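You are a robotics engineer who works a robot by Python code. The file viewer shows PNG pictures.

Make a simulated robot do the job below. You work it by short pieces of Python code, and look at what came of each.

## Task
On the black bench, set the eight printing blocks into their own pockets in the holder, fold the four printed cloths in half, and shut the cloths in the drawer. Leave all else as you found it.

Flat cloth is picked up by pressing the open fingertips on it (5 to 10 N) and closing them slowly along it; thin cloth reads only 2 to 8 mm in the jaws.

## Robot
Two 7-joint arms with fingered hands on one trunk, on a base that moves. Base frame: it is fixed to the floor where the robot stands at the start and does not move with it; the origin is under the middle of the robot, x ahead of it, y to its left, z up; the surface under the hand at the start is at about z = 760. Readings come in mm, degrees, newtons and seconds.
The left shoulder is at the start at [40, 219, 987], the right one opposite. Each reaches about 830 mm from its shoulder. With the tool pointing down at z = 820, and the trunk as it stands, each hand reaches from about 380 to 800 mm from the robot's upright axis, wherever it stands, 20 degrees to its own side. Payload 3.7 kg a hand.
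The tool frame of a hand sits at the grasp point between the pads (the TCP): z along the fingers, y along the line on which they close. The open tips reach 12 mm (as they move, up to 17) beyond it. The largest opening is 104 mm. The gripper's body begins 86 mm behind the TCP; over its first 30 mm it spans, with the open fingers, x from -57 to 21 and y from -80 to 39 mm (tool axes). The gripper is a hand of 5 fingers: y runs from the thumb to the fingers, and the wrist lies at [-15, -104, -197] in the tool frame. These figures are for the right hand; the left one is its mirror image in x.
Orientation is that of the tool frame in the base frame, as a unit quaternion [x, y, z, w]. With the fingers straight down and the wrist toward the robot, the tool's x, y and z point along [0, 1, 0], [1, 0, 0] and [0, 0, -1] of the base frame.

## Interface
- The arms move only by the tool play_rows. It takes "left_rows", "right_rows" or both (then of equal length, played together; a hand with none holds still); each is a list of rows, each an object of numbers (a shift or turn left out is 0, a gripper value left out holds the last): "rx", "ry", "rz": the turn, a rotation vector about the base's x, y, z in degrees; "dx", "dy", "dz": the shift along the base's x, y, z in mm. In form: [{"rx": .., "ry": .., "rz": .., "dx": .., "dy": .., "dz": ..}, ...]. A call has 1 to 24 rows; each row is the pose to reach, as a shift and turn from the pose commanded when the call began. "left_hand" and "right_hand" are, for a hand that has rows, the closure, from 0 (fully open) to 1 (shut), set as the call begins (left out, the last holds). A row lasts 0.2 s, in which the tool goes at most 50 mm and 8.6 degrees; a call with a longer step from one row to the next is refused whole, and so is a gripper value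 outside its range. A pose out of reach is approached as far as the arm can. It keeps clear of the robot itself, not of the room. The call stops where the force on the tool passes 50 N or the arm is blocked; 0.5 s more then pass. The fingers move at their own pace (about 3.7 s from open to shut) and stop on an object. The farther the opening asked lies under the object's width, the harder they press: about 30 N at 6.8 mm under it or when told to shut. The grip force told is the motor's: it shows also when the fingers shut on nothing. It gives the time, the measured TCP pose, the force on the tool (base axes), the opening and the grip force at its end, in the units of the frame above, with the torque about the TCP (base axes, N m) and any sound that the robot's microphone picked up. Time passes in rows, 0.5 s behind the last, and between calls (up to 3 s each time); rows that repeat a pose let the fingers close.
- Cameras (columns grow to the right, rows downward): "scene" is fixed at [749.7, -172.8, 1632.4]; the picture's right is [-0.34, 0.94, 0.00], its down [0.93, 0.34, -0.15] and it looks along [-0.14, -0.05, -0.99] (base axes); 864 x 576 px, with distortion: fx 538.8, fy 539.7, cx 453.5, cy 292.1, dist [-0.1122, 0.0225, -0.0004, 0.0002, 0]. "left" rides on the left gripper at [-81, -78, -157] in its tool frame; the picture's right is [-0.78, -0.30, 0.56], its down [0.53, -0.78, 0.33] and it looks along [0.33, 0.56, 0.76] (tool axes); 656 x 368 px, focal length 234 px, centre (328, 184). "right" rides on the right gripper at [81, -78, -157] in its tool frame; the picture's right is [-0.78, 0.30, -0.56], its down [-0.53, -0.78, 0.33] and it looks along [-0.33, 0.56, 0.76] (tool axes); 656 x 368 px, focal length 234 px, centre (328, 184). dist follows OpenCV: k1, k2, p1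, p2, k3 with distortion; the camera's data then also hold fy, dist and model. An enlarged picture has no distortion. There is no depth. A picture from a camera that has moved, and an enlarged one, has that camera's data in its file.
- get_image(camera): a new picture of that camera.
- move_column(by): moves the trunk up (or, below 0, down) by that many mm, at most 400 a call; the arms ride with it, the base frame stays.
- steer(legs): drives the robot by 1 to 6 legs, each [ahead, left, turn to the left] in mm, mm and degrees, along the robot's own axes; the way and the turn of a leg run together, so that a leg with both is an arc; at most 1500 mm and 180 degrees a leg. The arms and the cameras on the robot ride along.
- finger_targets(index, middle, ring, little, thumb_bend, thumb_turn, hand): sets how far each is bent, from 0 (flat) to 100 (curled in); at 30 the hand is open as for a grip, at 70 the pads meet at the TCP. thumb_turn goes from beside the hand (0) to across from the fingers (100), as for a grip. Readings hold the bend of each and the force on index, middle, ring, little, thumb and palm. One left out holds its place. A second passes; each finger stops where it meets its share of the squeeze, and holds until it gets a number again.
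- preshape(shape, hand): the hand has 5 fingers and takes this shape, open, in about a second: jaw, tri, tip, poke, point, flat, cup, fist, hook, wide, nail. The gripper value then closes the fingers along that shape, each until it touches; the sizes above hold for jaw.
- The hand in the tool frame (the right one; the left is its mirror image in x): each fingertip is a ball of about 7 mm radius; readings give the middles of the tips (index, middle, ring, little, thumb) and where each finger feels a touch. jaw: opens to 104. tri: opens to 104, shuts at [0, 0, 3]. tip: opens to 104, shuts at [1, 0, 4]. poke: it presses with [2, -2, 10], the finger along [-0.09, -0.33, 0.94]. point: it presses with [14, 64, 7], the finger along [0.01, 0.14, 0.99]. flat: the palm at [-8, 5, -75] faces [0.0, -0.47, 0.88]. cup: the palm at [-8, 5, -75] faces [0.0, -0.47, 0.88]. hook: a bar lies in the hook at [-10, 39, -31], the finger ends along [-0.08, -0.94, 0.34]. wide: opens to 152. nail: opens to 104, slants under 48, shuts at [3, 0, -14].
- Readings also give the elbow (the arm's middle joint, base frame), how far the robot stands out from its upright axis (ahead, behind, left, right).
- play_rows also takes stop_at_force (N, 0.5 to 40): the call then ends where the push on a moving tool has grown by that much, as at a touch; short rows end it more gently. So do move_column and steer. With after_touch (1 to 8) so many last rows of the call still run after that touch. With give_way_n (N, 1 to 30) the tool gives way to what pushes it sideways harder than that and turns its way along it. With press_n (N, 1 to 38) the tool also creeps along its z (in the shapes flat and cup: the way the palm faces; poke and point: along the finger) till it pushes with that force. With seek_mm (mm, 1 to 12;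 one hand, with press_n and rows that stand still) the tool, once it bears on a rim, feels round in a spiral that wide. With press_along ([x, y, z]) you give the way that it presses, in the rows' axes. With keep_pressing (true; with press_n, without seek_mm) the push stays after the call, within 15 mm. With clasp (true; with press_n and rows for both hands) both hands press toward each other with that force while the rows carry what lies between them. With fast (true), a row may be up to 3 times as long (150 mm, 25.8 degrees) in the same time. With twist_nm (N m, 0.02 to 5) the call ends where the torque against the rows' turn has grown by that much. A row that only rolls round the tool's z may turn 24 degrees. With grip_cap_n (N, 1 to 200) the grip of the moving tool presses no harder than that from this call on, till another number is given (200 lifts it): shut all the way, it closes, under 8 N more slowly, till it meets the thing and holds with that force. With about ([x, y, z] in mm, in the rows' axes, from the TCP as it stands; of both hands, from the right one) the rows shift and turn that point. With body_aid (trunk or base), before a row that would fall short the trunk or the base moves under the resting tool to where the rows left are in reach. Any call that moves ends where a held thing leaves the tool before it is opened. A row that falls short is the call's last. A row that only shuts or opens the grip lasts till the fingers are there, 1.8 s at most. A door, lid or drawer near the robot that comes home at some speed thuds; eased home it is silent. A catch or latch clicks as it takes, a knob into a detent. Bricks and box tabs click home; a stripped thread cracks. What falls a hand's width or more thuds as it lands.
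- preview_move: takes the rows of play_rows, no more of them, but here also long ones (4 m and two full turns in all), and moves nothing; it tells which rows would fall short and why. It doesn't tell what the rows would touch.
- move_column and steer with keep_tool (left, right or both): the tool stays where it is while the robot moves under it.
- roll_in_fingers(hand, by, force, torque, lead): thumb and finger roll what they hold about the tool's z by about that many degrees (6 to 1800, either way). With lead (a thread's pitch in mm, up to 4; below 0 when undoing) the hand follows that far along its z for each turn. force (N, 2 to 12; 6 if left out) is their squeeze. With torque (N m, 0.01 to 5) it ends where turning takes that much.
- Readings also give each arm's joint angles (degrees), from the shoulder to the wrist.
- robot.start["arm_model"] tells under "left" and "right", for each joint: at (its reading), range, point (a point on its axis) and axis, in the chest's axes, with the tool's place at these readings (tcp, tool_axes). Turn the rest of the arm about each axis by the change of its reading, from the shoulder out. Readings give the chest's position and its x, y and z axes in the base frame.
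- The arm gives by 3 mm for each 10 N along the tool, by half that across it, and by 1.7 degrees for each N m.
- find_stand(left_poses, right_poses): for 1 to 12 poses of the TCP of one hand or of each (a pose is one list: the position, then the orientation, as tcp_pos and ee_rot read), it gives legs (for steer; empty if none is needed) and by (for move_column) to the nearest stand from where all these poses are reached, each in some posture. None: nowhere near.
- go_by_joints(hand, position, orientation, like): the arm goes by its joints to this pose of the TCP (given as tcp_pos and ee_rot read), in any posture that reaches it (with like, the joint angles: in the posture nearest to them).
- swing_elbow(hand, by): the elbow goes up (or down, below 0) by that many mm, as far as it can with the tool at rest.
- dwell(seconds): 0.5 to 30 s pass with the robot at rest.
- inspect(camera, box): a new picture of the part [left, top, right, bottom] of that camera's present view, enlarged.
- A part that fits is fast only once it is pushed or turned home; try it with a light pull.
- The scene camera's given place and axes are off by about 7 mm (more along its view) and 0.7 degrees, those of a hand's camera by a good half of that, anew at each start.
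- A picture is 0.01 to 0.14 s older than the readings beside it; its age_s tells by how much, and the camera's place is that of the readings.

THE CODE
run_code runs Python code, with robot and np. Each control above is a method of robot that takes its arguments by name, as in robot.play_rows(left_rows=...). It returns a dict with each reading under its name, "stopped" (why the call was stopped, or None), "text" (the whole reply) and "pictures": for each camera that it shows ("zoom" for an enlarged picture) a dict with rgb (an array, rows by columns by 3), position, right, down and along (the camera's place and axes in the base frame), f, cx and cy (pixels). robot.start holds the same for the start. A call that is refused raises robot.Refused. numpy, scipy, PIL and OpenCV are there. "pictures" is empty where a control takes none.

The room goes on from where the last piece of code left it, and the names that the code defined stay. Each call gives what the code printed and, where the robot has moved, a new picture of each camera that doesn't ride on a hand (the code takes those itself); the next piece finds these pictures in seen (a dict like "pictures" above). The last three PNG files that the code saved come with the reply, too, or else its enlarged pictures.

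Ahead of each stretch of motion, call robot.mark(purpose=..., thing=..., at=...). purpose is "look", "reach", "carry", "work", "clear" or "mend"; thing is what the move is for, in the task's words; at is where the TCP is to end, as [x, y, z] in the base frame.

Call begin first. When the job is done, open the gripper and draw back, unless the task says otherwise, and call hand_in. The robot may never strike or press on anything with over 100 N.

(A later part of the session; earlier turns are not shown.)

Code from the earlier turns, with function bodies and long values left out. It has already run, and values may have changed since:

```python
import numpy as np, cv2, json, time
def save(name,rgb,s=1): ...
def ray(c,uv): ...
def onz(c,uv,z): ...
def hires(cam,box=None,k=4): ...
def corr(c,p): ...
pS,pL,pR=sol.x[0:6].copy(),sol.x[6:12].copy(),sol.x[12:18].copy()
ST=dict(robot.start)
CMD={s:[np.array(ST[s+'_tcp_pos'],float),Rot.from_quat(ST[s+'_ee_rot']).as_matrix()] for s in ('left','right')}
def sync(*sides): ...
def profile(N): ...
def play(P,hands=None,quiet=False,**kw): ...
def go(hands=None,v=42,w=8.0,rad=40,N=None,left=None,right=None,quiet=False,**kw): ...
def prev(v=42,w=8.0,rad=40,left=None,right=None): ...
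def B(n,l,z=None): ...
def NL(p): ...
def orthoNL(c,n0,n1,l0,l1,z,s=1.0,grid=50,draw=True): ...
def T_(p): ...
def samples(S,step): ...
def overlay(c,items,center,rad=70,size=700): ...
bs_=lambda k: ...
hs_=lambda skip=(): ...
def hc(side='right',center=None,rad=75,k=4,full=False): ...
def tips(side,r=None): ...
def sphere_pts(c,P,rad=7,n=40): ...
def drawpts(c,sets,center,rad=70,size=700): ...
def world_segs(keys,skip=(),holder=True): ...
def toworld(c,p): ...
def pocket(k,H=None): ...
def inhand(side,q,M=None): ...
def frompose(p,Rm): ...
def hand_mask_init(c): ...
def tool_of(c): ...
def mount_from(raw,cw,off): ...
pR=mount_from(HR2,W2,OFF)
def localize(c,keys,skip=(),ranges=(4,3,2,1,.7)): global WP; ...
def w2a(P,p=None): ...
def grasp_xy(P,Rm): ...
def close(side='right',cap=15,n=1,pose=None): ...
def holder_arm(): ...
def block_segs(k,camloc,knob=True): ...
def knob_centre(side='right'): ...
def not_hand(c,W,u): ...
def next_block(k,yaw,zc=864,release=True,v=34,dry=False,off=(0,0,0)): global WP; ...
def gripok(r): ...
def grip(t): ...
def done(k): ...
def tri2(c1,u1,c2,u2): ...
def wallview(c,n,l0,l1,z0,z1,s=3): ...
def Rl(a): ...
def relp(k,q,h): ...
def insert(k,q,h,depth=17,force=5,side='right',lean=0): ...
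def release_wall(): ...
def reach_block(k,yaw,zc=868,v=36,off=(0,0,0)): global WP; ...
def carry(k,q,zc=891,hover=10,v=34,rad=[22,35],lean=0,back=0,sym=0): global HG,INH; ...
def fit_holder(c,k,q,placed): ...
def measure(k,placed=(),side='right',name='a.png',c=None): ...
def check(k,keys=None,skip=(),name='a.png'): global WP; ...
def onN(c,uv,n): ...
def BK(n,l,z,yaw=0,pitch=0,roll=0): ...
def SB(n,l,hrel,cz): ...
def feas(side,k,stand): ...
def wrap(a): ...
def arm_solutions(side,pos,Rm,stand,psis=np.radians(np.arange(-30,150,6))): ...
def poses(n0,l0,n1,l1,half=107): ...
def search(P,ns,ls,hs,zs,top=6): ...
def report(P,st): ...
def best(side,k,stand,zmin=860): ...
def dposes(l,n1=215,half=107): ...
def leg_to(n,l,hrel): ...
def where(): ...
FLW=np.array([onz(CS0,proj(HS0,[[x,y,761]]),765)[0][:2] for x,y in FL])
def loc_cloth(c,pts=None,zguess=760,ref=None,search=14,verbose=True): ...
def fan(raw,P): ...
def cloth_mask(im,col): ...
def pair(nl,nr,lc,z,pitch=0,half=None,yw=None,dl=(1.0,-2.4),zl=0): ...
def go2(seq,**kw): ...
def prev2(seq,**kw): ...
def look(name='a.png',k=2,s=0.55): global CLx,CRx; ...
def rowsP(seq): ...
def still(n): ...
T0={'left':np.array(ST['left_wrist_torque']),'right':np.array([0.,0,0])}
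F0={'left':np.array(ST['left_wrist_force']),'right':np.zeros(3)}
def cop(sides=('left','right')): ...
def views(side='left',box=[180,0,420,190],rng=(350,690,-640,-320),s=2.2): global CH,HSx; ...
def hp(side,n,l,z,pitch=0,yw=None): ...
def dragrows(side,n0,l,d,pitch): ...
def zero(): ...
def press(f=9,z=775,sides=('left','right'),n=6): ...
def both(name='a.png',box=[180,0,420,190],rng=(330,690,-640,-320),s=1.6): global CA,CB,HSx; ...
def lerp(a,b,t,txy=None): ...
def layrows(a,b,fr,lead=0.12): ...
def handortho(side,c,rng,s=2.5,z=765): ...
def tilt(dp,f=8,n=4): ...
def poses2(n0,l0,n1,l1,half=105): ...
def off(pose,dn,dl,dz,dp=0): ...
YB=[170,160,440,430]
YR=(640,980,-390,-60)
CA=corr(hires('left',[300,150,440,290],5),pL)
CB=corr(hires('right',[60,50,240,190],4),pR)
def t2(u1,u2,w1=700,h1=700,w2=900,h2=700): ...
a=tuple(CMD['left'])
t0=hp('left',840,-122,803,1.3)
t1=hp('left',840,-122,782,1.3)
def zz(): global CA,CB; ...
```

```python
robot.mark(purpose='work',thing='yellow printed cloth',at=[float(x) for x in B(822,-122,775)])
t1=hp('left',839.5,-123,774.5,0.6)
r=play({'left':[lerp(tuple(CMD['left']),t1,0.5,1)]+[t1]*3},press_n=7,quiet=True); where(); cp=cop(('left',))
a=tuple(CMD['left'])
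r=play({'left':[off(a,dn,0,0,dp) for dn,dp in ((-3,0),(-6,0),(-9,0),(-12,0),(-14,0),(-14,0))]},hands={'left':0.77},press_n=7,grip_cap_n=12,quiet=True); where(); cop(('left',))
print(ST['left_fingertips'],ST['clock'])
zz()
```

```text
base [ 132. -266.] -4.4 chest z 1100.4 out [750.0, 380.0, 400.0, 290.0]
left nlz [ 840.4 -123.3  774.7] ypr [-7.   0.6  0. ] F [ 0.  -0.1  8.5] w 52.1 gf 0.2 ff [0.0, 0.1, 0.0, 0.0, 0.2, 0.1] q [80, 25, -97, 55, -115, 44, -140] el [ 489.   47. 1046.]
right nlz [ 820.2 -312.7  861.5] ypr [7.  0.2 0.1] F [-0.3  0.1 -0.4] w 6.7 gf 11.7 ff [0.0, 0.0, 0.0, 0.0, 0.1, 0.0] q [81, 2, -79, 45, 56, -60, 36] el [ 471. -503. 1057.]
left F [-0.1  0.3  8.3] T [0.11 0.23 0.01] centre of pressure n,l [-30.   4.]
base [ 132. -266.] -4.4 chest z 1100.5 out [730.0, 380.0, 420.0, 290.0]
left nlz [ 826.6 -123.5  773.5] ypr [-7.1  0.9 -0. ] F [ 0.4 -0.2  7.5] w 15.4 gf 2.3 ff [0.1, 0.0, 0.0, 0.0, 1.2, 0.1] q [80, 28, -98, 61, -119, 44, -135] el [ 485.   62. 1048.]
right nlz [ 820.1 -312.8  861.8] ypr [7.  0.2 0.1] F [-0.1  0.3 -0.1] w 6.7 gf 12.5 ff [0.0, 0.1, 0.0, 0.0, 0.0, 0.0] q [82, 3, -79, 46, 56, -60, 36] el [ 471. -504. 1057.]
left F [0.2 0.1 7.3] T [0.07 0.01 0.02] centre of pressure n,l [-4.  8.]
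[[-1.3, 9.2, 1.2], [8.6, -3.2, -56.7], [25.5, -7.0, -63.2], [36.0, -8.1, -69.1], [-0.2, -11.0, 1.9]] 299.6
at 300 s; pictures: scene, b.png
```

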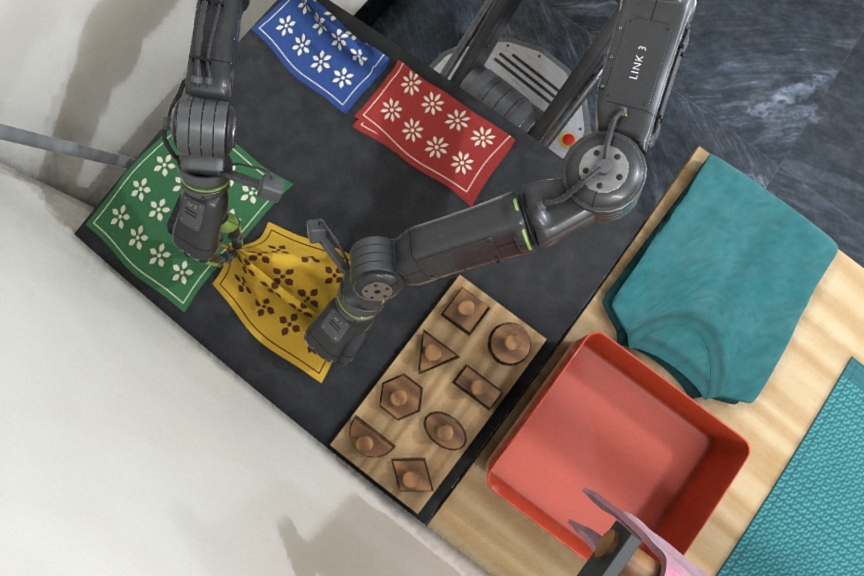

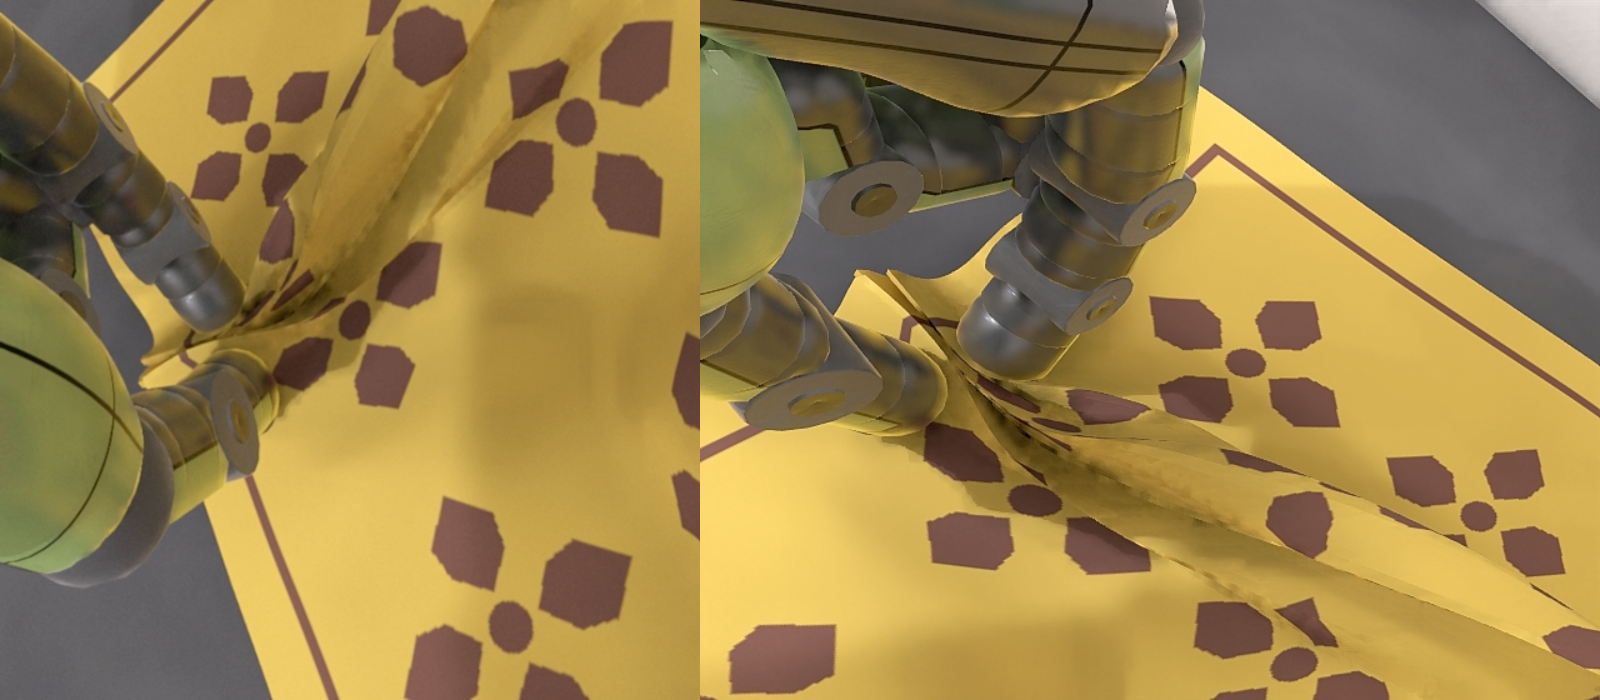

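```python
a=tuple(CMD['left'])
r=play({'left':[a]*3},hands={'left':1.0},grip_cap_n=10,quiet=True); where()
print(ST['left_fingertips'],ST['clock'])
sync('left'); a=tuple(CMD['left'])
robot.mark(purpose='work',thing='yellow printed cloth',at=[float(x) for x in off(a,-2,2,36)[0]])
P={'left':[off(a,dn,dl,dz) for dn,dl,dz in ((0,0,1.5),(0,0,4),(0,0,8),(0,0.3,14),(-1,1,22),(-2,2,31),(-3,3,40))]}
r=play(P,hands={'left':1.0},grip_cap_n=12,quiet=True); where()
print(ST['left_fingertips'],ST['clock'])
both('a.png',box=YB,rng=YR); zz()
```

```text
base [ 132. -266.] -4.4 chest z 1100.4 out [730.0, 380.0, 420.0, 290.0]
left nlz [ 827.8 -124.2  774.2] ypr [-7.   1.1 -0. ] F [ 2.4 -0.8  7.6] w 9.1 gf 10.1 ff [0.0, 0.0, 0.0, 0.0, 0.0, 0.0] q [80, 28, -98, 61, -119, 44, -135] el [ 485.   62. 1048.]
right nlz [ 820.4 -312.9  861.5] ypr [7.  0.2 0.1] F [ 0.1  0.3 -0.2] w 6.7 gf 11.8 ff [0.0, 0.0, 0.1, 0.0, 0.1, 0.0] q [82, 3, -79, 46, 56, -60, 36] el [ 471. -504. 1057.]
[[-1.5, 8.4, 3.2], [7.8, -1.9, -57.2], [24.9, -4.2, -64.8], [36.3, -6.4, -70.0], [0.1, -8.5, 2.6]] 300.8
base [ 132. -266.] -4.4 chest z 1100.3 out [740.0, 380.0, 430.0, 290.0]
left nlz [ 822.5 -119.6  808.4] ypr [-7.   0.6  0.1] F [ 0.3 -1.   0.1] w 8.2 gf 11.6 ff [0.0, 0.1, 0.0, 0.1, 0.0, 0.0] q [84, 31, -97, 66, -117, 48, -135] el [ 481.   75. 1066.]
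right nlz [ 820.6 -312.8  861.5] ypr [7.  0.2 0.1] F [-0.1  0.2 -0.1] w 6.7 gf 11.6 ff [0.0, 0.0, 0.0, 0.0, 0.0, 0.0] q [82, 3, -79, 46, 56, -60, 36] el [ 470. -504. 1058.]
[[-1.5, 7.6, 3.2], [7.8, -1.9, -57.2], [24.9, -4.2, -64.8], [36.3, -6.4, -70.0], [0.1, -8.5, 2.6]] 302.7
at 303 s; pictures: scene, a.png, b.png
```

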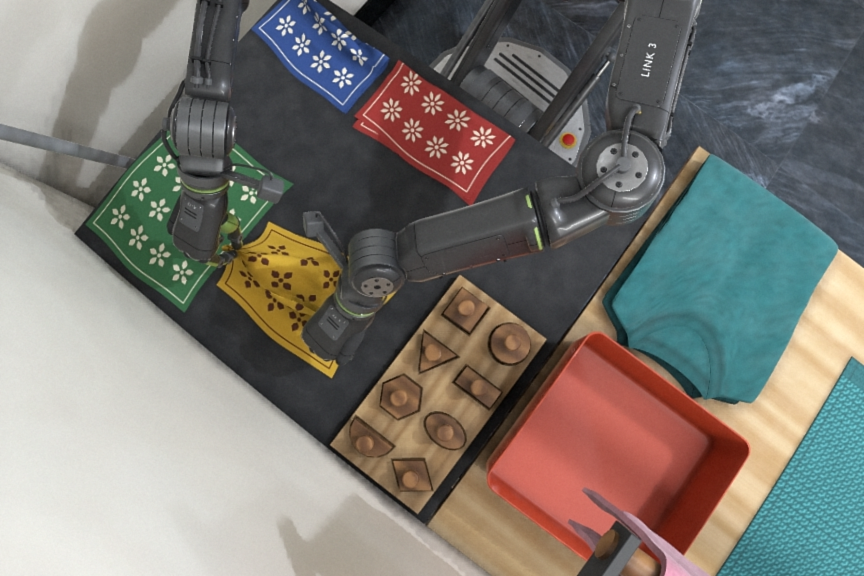

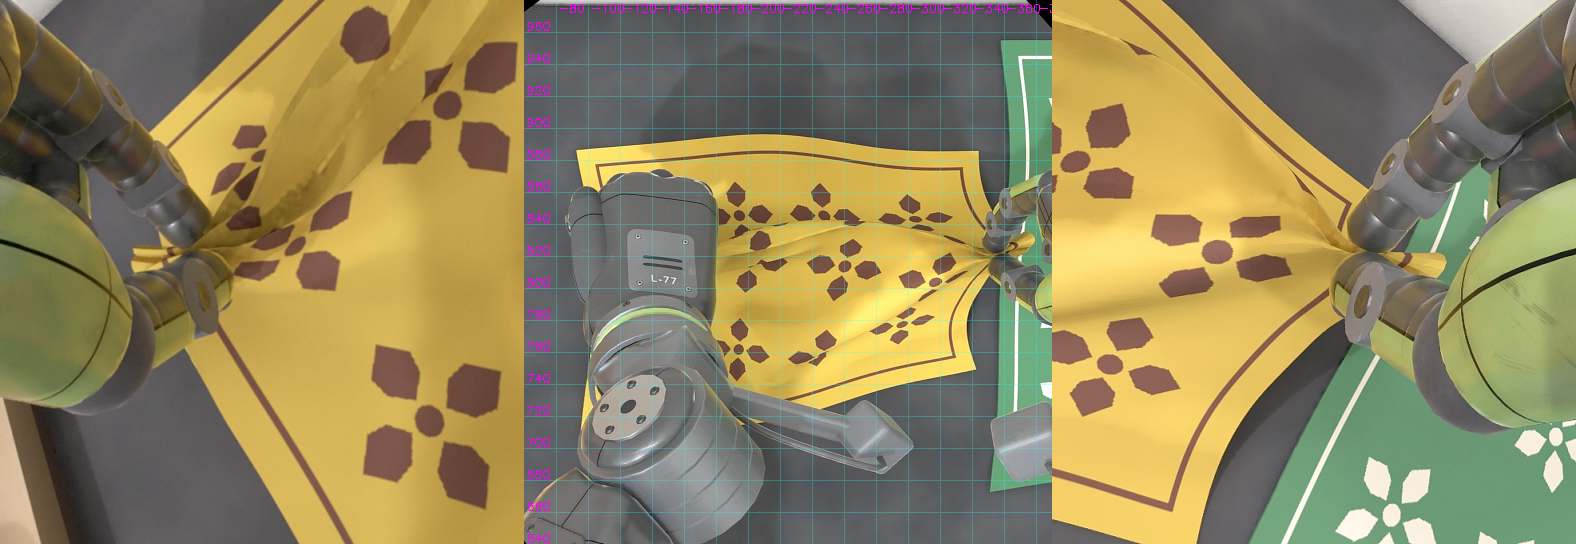

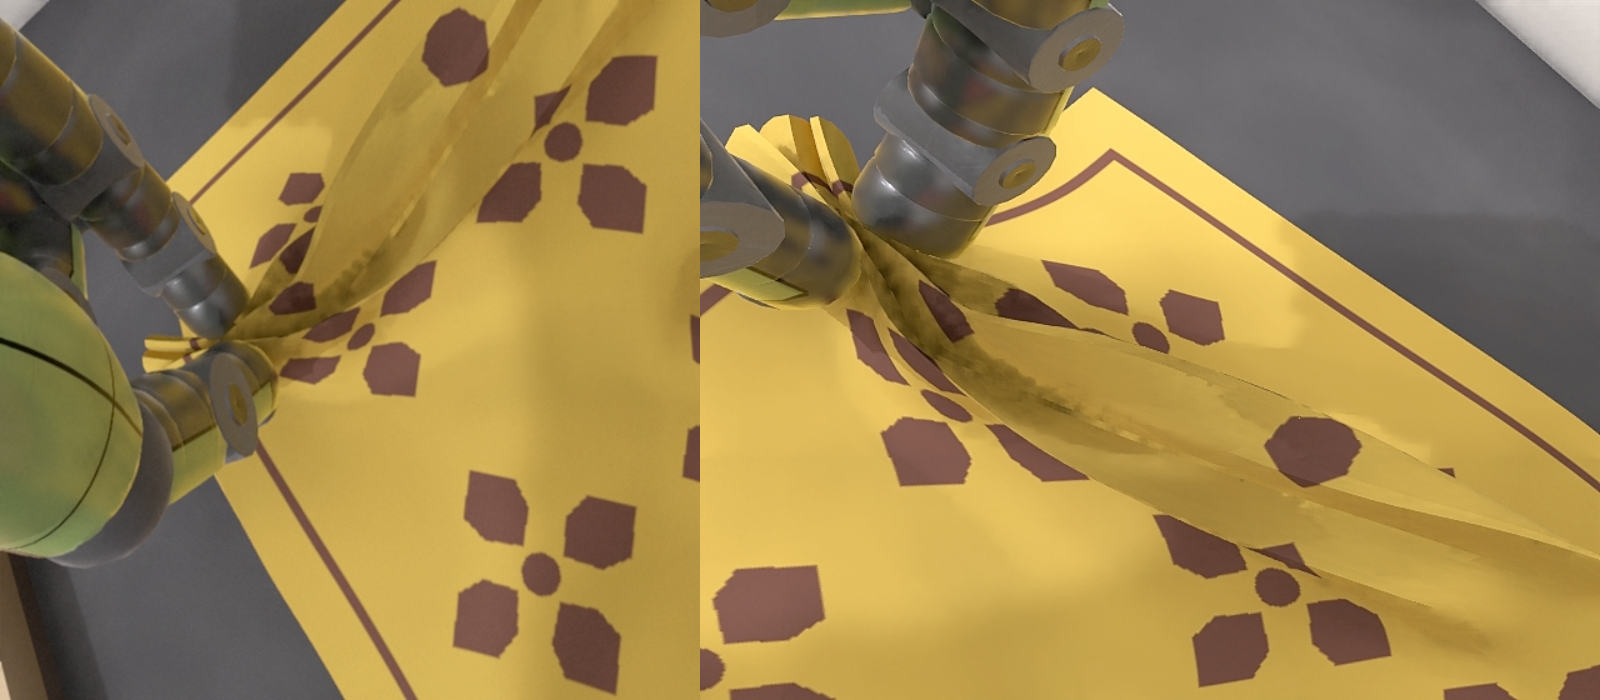

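```python
sync(); a={s:tuple(CMD[s]) for s in CMD}
top={'left':hp('left',728,-114,903,1),'right':hp('right',728,-322.5,903,1)}
end={'left':hp('left',585,-114,778,8),'right':hp('right',585,-322.5,778,8)}
prev(left=[top['left'],end['left']],right=[top['right'],end['right']])
robot.mark(purpose='work',thing='yellow printed cloth',at=[float(x) for x in top['right'][0]])
fr=profile(9)
P={}
for s in a:
    P[s]=[]
    for t in fr:
        p,Rm=lerp(a[s],top[s],t,t**1.6); pl_=lerp(a[s],top[s],t)[0]
        nl=NL(p); P[s].append((B(nl[0],NL(pl_)[1],p[2]),Rm))
print([ (round(float(np.linalg.norm(x[0]-y[0]))),round(float(y[0][2]-x[0][2]))) for x,y in zip(P['left'],P['right'])])
r=play(P,quiet=True); where()
look('a.png')
c=corr(hires('scene',YB,3),pS); save('b.png',(orthoNL(c,520,900,-380,-60,765,2,20)/255.)**0.8*255)
```

```text
9 rows: every row is in reach
left fingertips at the last pose, as now bent (base frame): [[531.0, -286.0, 777.0], [518.0, -272.0, 836.0], [522.0, -255.0, 843.0], [525.0, -243.0, 848.0], [516.0, -279.0, 775.0]]
right fingertips at the last pose, as now bent (base frame): [[470.0, -479.0, 776.0], [451.0, -487.0, 836.0], [444.0, -503.0, 843.0], [441.0, -514.0, 847.0], [454.0, -480.0, 775.0]]
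[(200, 50), (201, 43), (201, 36), (202, 29), (203, 22), (205, 15), (206, 8), (208, 3), (208, 0)]
base [ 132. -266.] -4.4 chest z 1100.9 out [640.0, 380.0, 500.0, 370.0]
left nlz [ 727.5 -114.5  903.1] ypr [-6.8  0.8 -0.1] F [ 0.2 -0.4  0. ] w 8.2 gf 11.8 ff [0.0, 0.0, 0.0, 0.0, 0.1, 0.1] q [94, 46, -95, 98, -119, 64, -122] el [ 442.  146. 1114.]
right nlz [ 727.6 -322.7  903.4] ypr [ 6.9  1.1 -0.1] F [-0.   0.4 -0.2] w 6.7 gf 11.9 ff [0.0, 0.0, 0.1, 0.0, 0.1, 0.1] q [82, 19, -79, 84, 51, -74, 55] el [ 454. -590. 1065.]
at 307 s; pictures: scene, a.png, b.png
```

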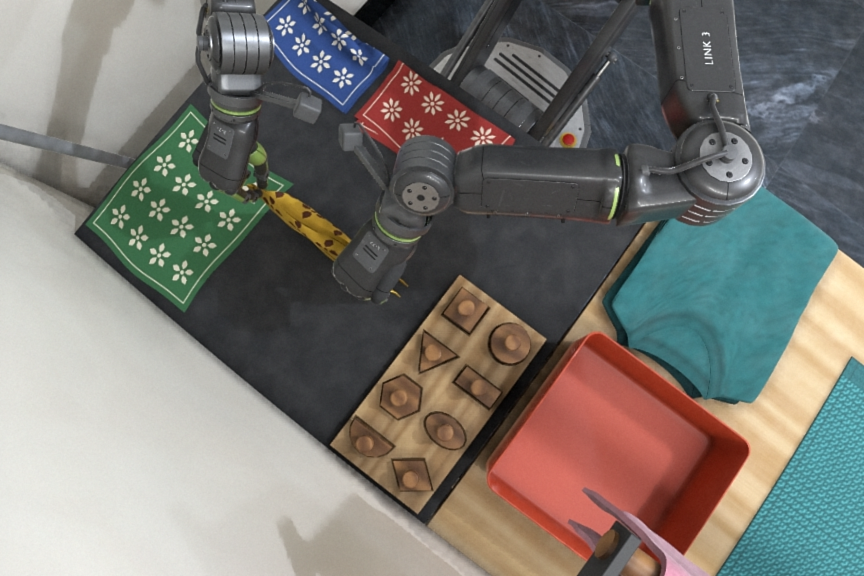

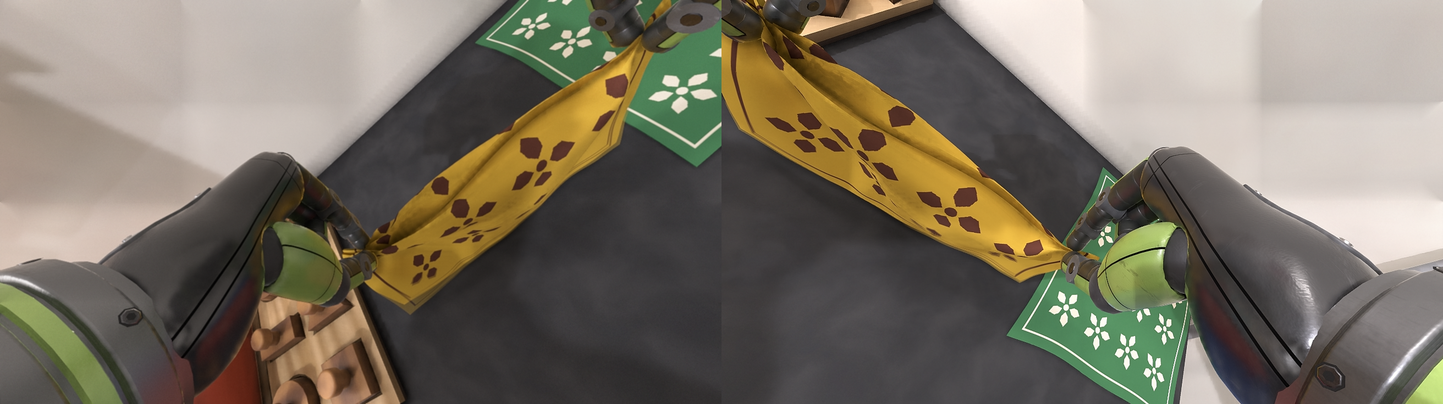

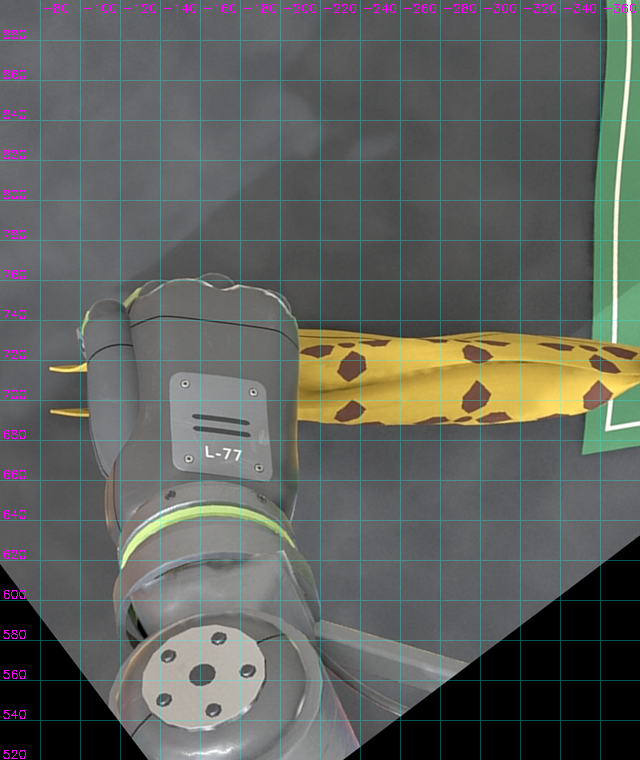

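```python
sync(); a={s:tuple(CMD[s]) for s in CMD}
robot.mark(purpose='work',thing='yellow printed cloth',at=[float(x) for x in end['right'][0]])
fr=profile(12)
P={s:layrows(a[s],end[s],fr,lead=0.06) for s in a}
print([np.r_[NL(p[0]),p[0][2]].round().tolist() for p in P['left']])
r=play(P,quiet=True); where()
look('a.png')
Y2=[220,80,500,340]
c=corr(hires('scene',Y2,3),pS); save('b.png',(orthoNL(c,480,780,-400,-50,763,2.2,20)/255.)**0.8*255)
```

```text
[[721.0, -114.0, 900.0], [709.0, -114.0, 893.0], [695.0, -114.0, 880.0], [682.0, -114.0, 868.0], [668.0, -114.0, 855.0], [655.0, -114.0, 843.0], [641.0, -114.0, 830.0], [628.0, -114.0, 818.0], [614.0, -114.0, 805.0], [601.0, -114.0, 792.0], [590.0, -114.0, 783.0], [585.0, -114.0, 778.0]]
base [ 132. -266.] -4.4 chest z 1101.0 out [490.0, 380.0, 540.0, 420.0]
left nlz [ 584.5 -113.6  778.5] ypr [-7.1  7.8  1.1] F [ 0.4 -0.5  0.4] w 8.2 gf 11.4 ff [0.1, 0.0, 0.1, 0.1, 0.1, 0.0] q [74, 56, -103, 128, -161, 70, -91] el [ 396.  188. 1043.]
right nlz [ 584.4 -322.5  777.8] ypr [ 7.3  8.  -1. ] F [-0.2  0.2 -0.3] w 6.7 gf 11.7 ff [0.1, 0.0, 0.0, 0.0, 0.0, 0.0] q [66, 29, -92, 116, 20, -80, 82] el [ 406. -639.  982.]
at 309 s; pictures: scene, a.png, b.png
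```

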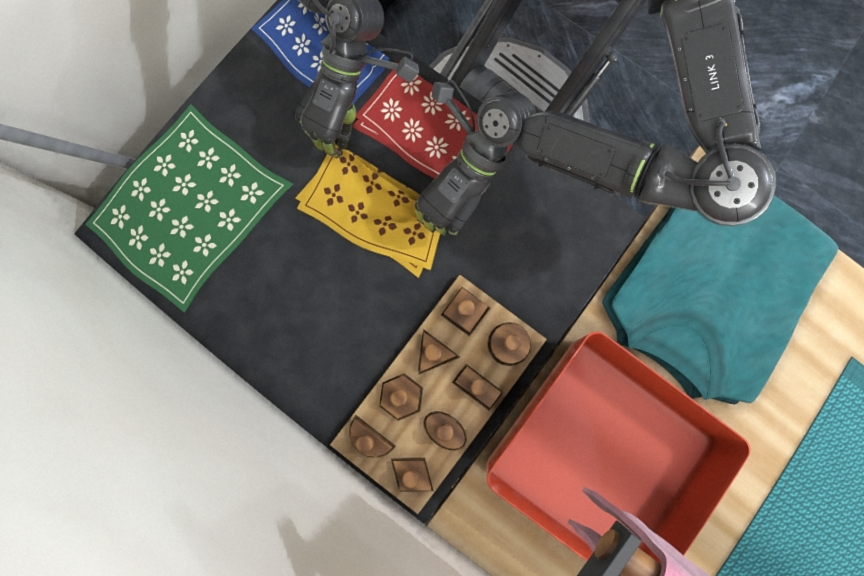

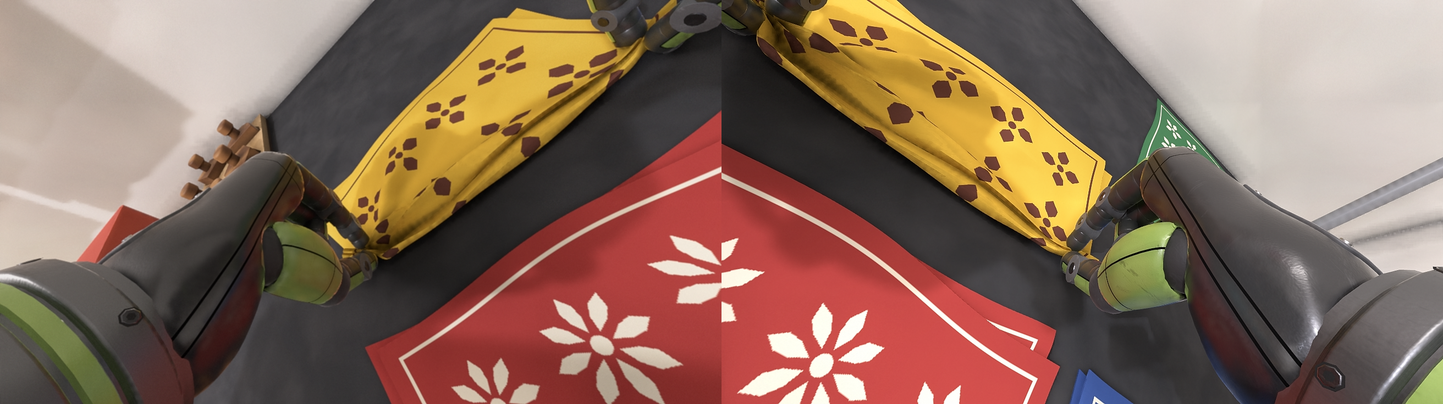

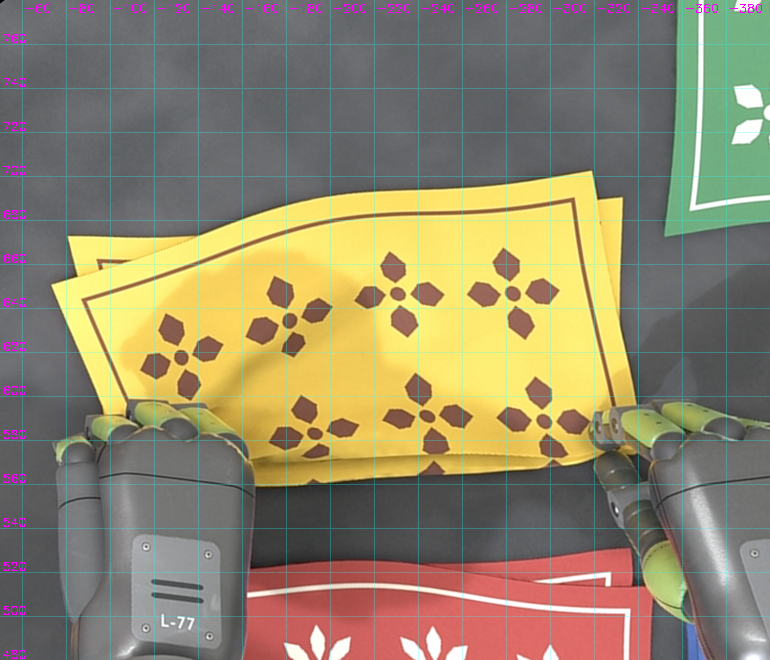

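```python
sync(); a={s:tuple(CMD[s]) for s in CMD}
robot.mark(purpose='clear',thing='yellow printed cloth',at=[float(x) for x in off(a['right'],-6,0,34)[0]])
P={s:[off(a[s],*d) for d in ((-1,0,0),(-3,0,0.5),(-6,0,2),(-8,0,7),(-9,0,17),(-6,0,34))] for s in a}
r=play(P,hands={'left':0.6,'right':0.6},quiet=True); where()
look('a.png')
c=corr(hires('scene',Y2,3),pS); save('b.png',(orthoNL(c,480,780,-400,-50,763,2.2,20)/255.)**0.8*255)
```

```text
base [ 132. -266.] -4.4 chest z 1100.1 out [490.0, 380.0, 540.0, 420.0]
left nlz [ 578.9 -113.4  812.1] ypr [-7.1  7.8  1.1] F [ 0.5 -0.5 -0.2] w 41.8 gf 0.1 ff [0.0, 0.0, 0.0, 0.0, 0.0, 0.0] q [79, 57, -103, 133, -156, 72, -93] el [ 394.  194. 1061.]
right nlz [ 579.  -322.7  812.3] ypr [ 7.3  7.9 -0.9] F [-0.3 -0.2 -0.5] w 42.2 gf 0.2 ff [0.0, 0.0, 0.0, 0.1, 0.1, 0.0] q [69, 29, -89, 120, 25, -84, 81] el [ 411. -642.  996.]
at 312 s; pictures: scene, a.png, b.png
```

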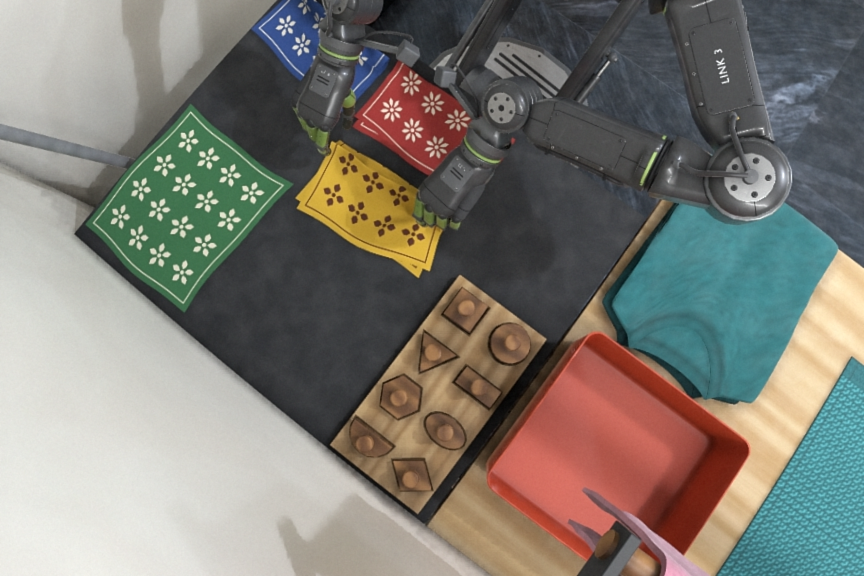

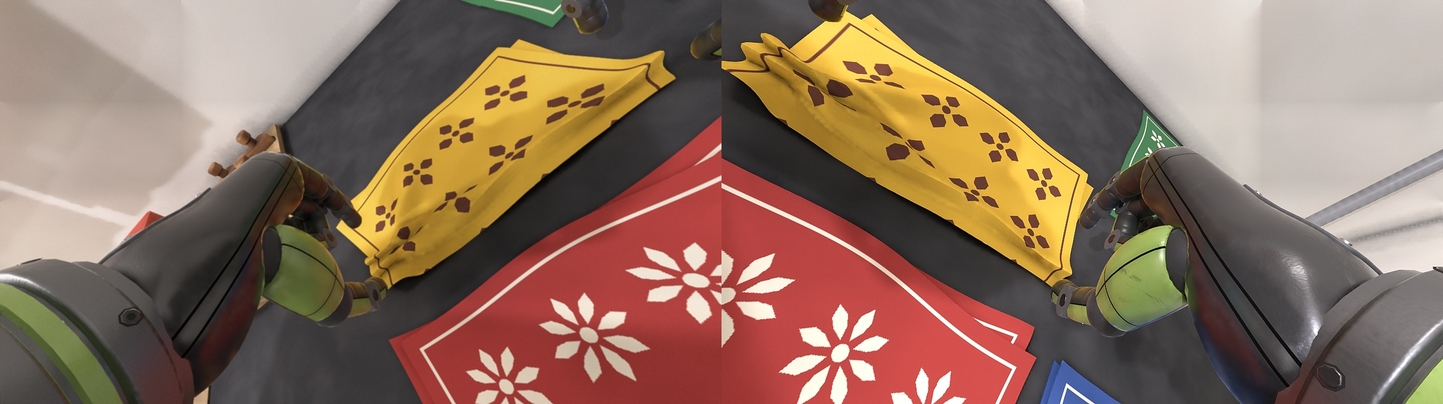

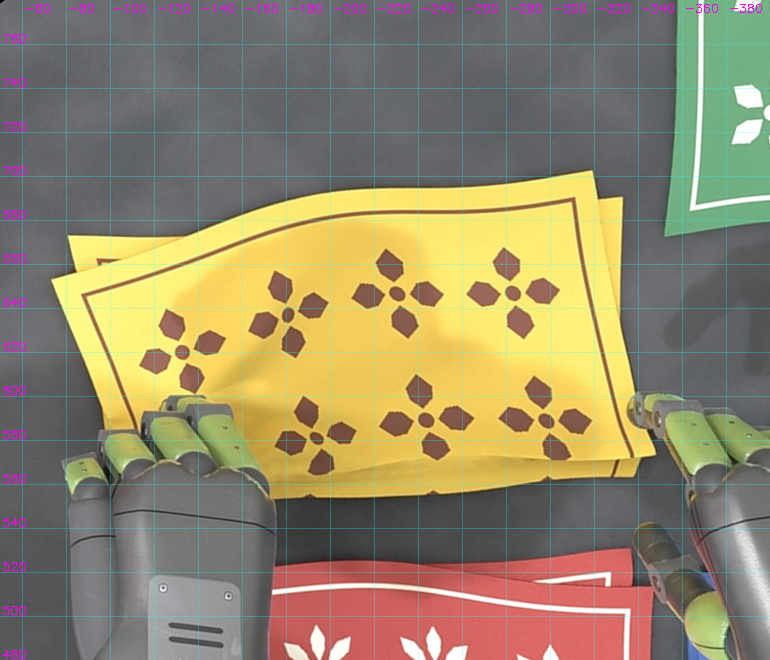

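```python
sync('left'); a=tuple(CMD['left'])
t0=hp('left',622,-106,803,-1); t1=hp('left',631,-105,781,-3)
robot.mark(purpose='work',thing='yellow printed cloth',at=[float(x) for x in B(657,-108,776)])
r=go(left=[t0,t1],hands={'left':0.85},v=16,w=3,rad=15,quiet=True); where()
F0['left']=np.array(ST['left_wrist_force']); T0['left']=np.array(ST['left_wrist_torque'])
t2_=hp('left',631,-105,776.5,-3)
r=play({'left':[t2_]*4},press_n=3,quiet=True); where(); cop(('left',))
a=tuple(CMD['left'])
r=play({'left':[off(a,27*t,-4*t,0) for t in profile(7)]},press_n=3,quiet=True); where()
look('a.png')
c=corr(hires('scene',Y2,3),pS); save('b.png',(orthoNL(c,480,780,-400,-50,763,2.2,20)/255.)**0.8*255)
```

```text
base [ 132. -266.] -4.4 chest z 1100.1 out [530.0, 380.0, 530.0, 420.0]
left nlz [ 630.9 -105.6  781.3] ypr [-6.9 -2.6 -0.4] F [ 0.2 -0.4  0.2] w 16.0 gf 0.1 ff [0.1, 0.1, 0.0, 0.1, 0.0, 0.0] q [81, 53, -102, 114, -137, 62, -106] el [ 413.  176. 1063.]
right nlz [ 578.8 -322.5  812.1] ypr [ 7.3  7.9 -0.9] F [-0.4 -0.2 -0.7] w 42.2 gf 0.0 ff [0.0, 0.0, 0.0, 0.1, 0.0, 0.1] q [69, 29, -89, 120, 24, -84, 81] el [ 411. -642.  996.]
base [ 132. -266.] -4.4 chest z 1100.1 out [530.0, 380.0, 530.0, 420.0]
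left nlz [ 631.6 -105.7  775.2] ypr [-7.1 -2.3 -0.4] F [ 0.7 -0.7  3.4] w 16.3 gf 0.1 ff [0.1, 0.0, 0.0, 0.1, 0.0, 0.0] q [80, 52, -102, 114, -139, 61, -105] el [ 413.  176. 1060.]
right nlz [ 578.7 -322.8  812.3] ypr [ 7.3  7.9 -0.9] F [-0.2 -0.2 -0.6] w 42.2 gf 0.0 ff [0.0, 0.0, 0.1, 0.0, 0.0, 0.0] q [69, 29, -89, 120, 24, -84, 81] el [ 411. -642.  996.]
left F [ 0.4 -0.5  3.2] T [ 0.02 -0.02  0.  ] centre of pressure n,l [3. 6.]
base [ 132. -266.] -4.4 chest z 1100.1 out [560.0, 380.0, 520.0, 420.0]
left nlz [ 657.5 -110.1  775.7] ypr [-7.1 -2.4 -0.4] F [ 0.9 -0.5  1.7] w 15.4 gf 0.0 ff [0.0, 0.0, 0.0, 0.1, 0.1, 0.0] q [80, 50, -101, 108, -136, 59, -108] el [ 425.  164. 1060.]
right nlz [ 578.7 -322.7  812.2] ypr [ 7.3  7.9 -0.9] F [-0.2 -0.1 -0.4] w 42.2 gf 0.1 ff [0.0, 0.0, 0.1, 0.0, 0.0, 0.0] q [69, 29, -89, 120, 24, -84, 81] el [ 411. -642.  996.]
at 317 s; pictures: scene, a.png, b.png
```

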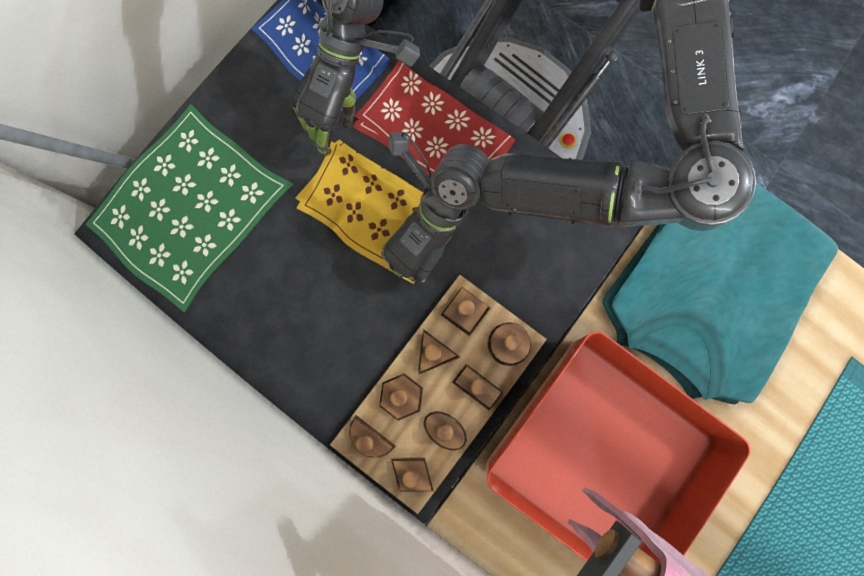

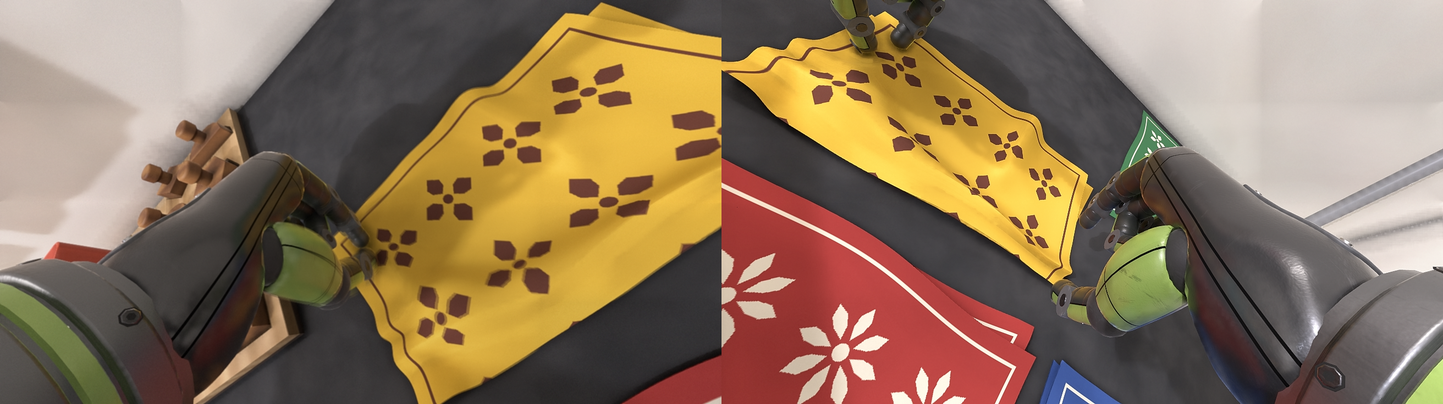

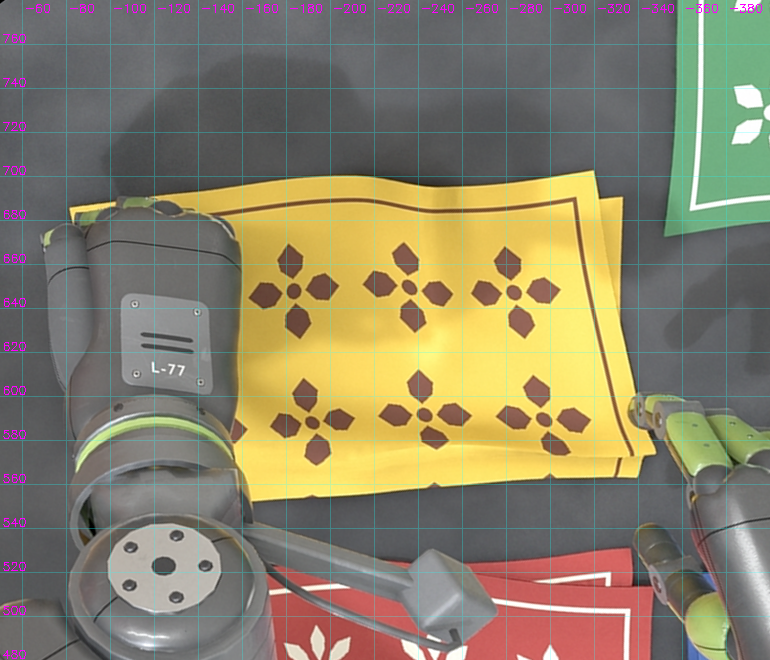

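```python
CRh=corr(hires('right',None,2),pR); CSh=corr(hires('scene',[0,60,260,330],3),pS)
print(CRh['rgb'].shape,CSh['rgb'].shape)
save('a.png',CRh['rgb']); save('b.png',CSh['rgb'])
```

```text
(736, 1312, 3) (917, 1002, 3)
at 317 s; pictures: a.png, b.png
```

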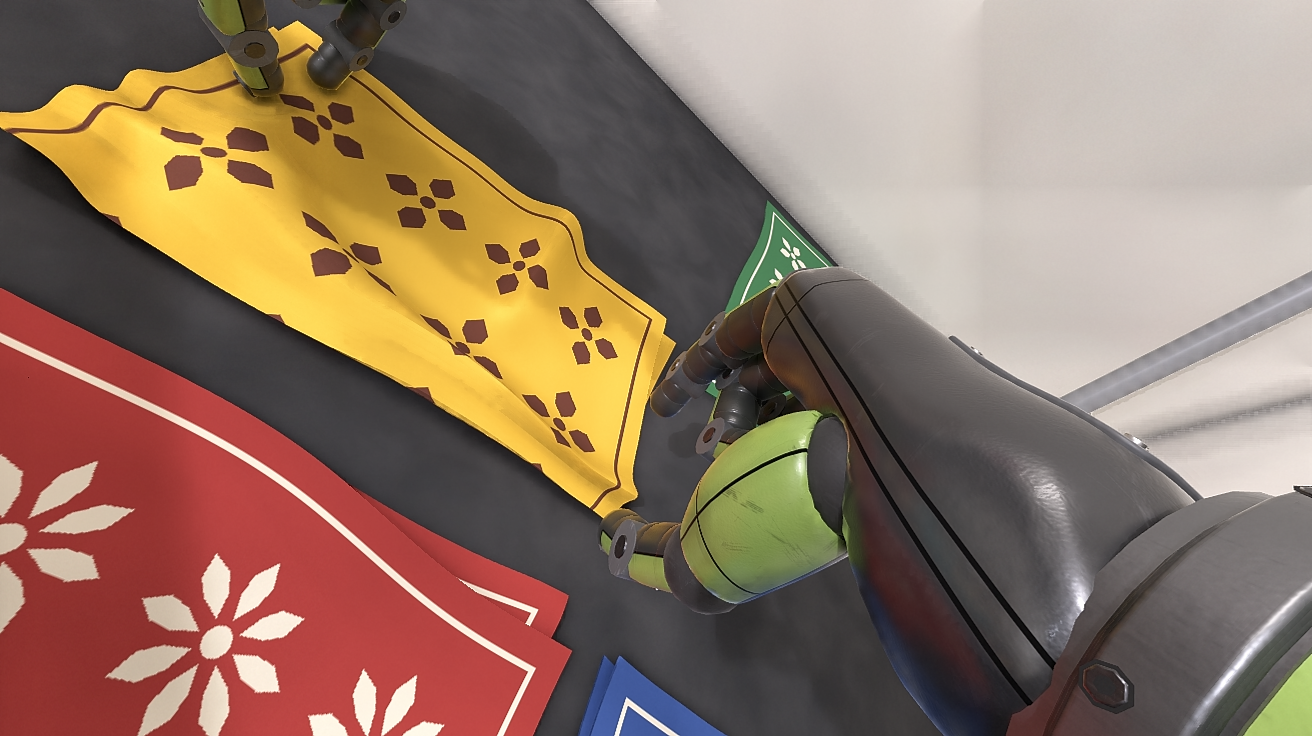

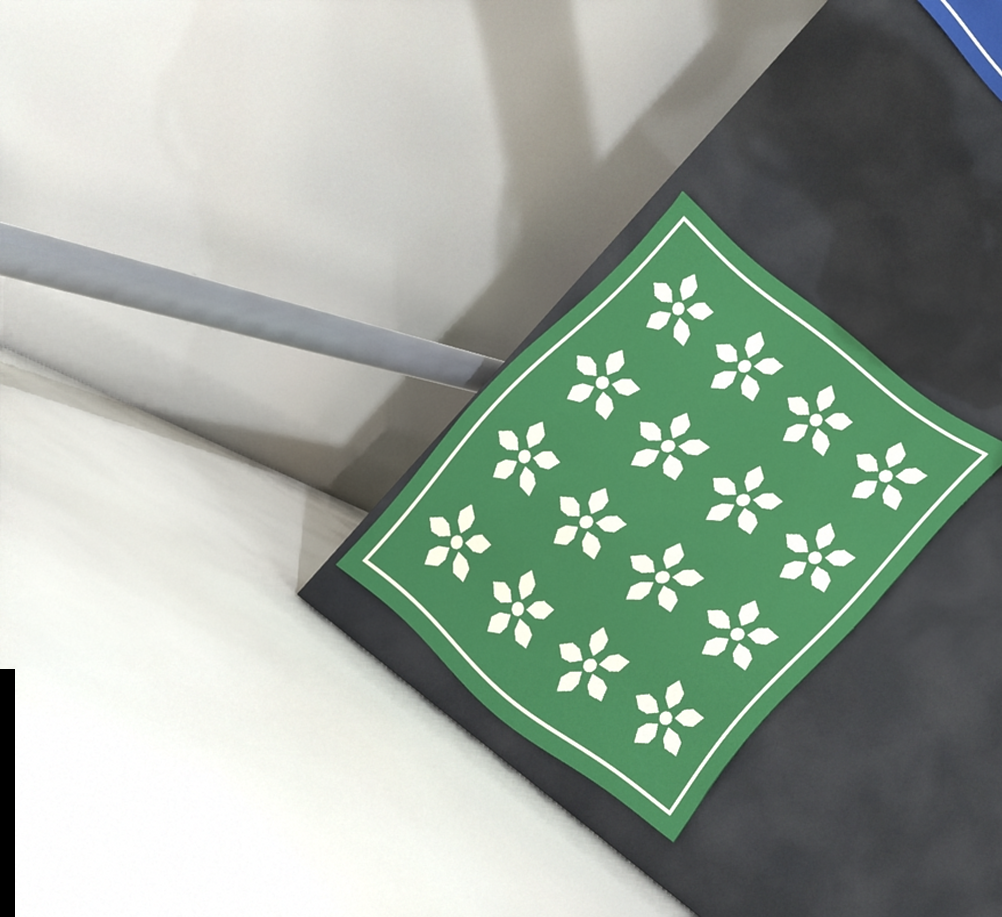

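```python
d=ray(CRh,[[1078,403],[1300,303]]); nrm=np.cross(d[0],d[1]); o=CRh['position']
for u in ([480,372],[250,312],[20,255]):
    dd=ray(CSh,[u])[0]; t=((o-CSh['position'])@nrm)/(dd@nrm); X=CSh['position']+dd*t; print(np.r_[NL(X),X[2]].round())
for nm,u in (('near right',(683,191)),('far right',(336,565)),('far left',(674,842)),('near left',(1003,441)),('mid right',(505,365)),('mid left',(842,632))):
    X=onz(CSh,[u],765)[0]; print(nm,NL(X).round(1))
c=corr(hires('scene',[60,80,320,330],3),pS); save('b.png',(orthoNL(c,640,980,-650,-320,765,2.4,20)/255.)**0.8*255)
print([NL(p).round().tolist() for p in FLW[16:32]])
PG=poses2(818,-486,580,-482); report(PG,(190,-262,-11,1100))
```

```text
[ 823. -650.  729.]
[ 861. -663.  858.]
[ 892. -675.  953.]
near right [ 669.1 -603.1]
far right [ 951.5 -608.5]
far left [ 954.8 -356.9]
near left [ 673.9 -360.3]
mid right [ 808.8 -613.1]
mid left [ 811.9 -360.6]
[[906.0, -407.0], [909.0, -459.0], [909.0, -513.0], [901.0, -565.0], [847.0, -406.0], [848.0, -461.0], [850.0, -515.0], [842.0, -569.0], [789.0, -401.0], [788.0, -455.0], [789.0, -509.0], [783.0, -563.0], [729.0, -400.0], [727.0, -452.0], [727.0, -506.0], [724.0, -558.0]]
stand (190, -262, -11, 1100)
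   l [ 818. -381.] 773.0 m 23 [72, 6, -84, 58, -141, 66, -115] [570, -101, 1004]
   l [ 732. -377.] 912.0 m 36 [97, 13, -98, 89, -121, 78, -95] [586, -60, 1138]
   l [ 580. -377.] 778.0 m 24 [90, 2, -118, 112, -140, 89, -54] [581, -120, 1090]
   r [ 818. -591.] 773.0 m 21 [51, -2, 12, 54, 6, -71, -27] [443, -525, 916]
   r [ 732. -587.] 912.0 m 42 [70, 44, -58, 90, 61, -71, 22] [371, -734, 1027]
   r [ 580. -587.] 778.0 m 21 [6, 46, -14, 123, 36, -66, 17] [187, -712, 878]
at 317 s; pictures: b.png
```

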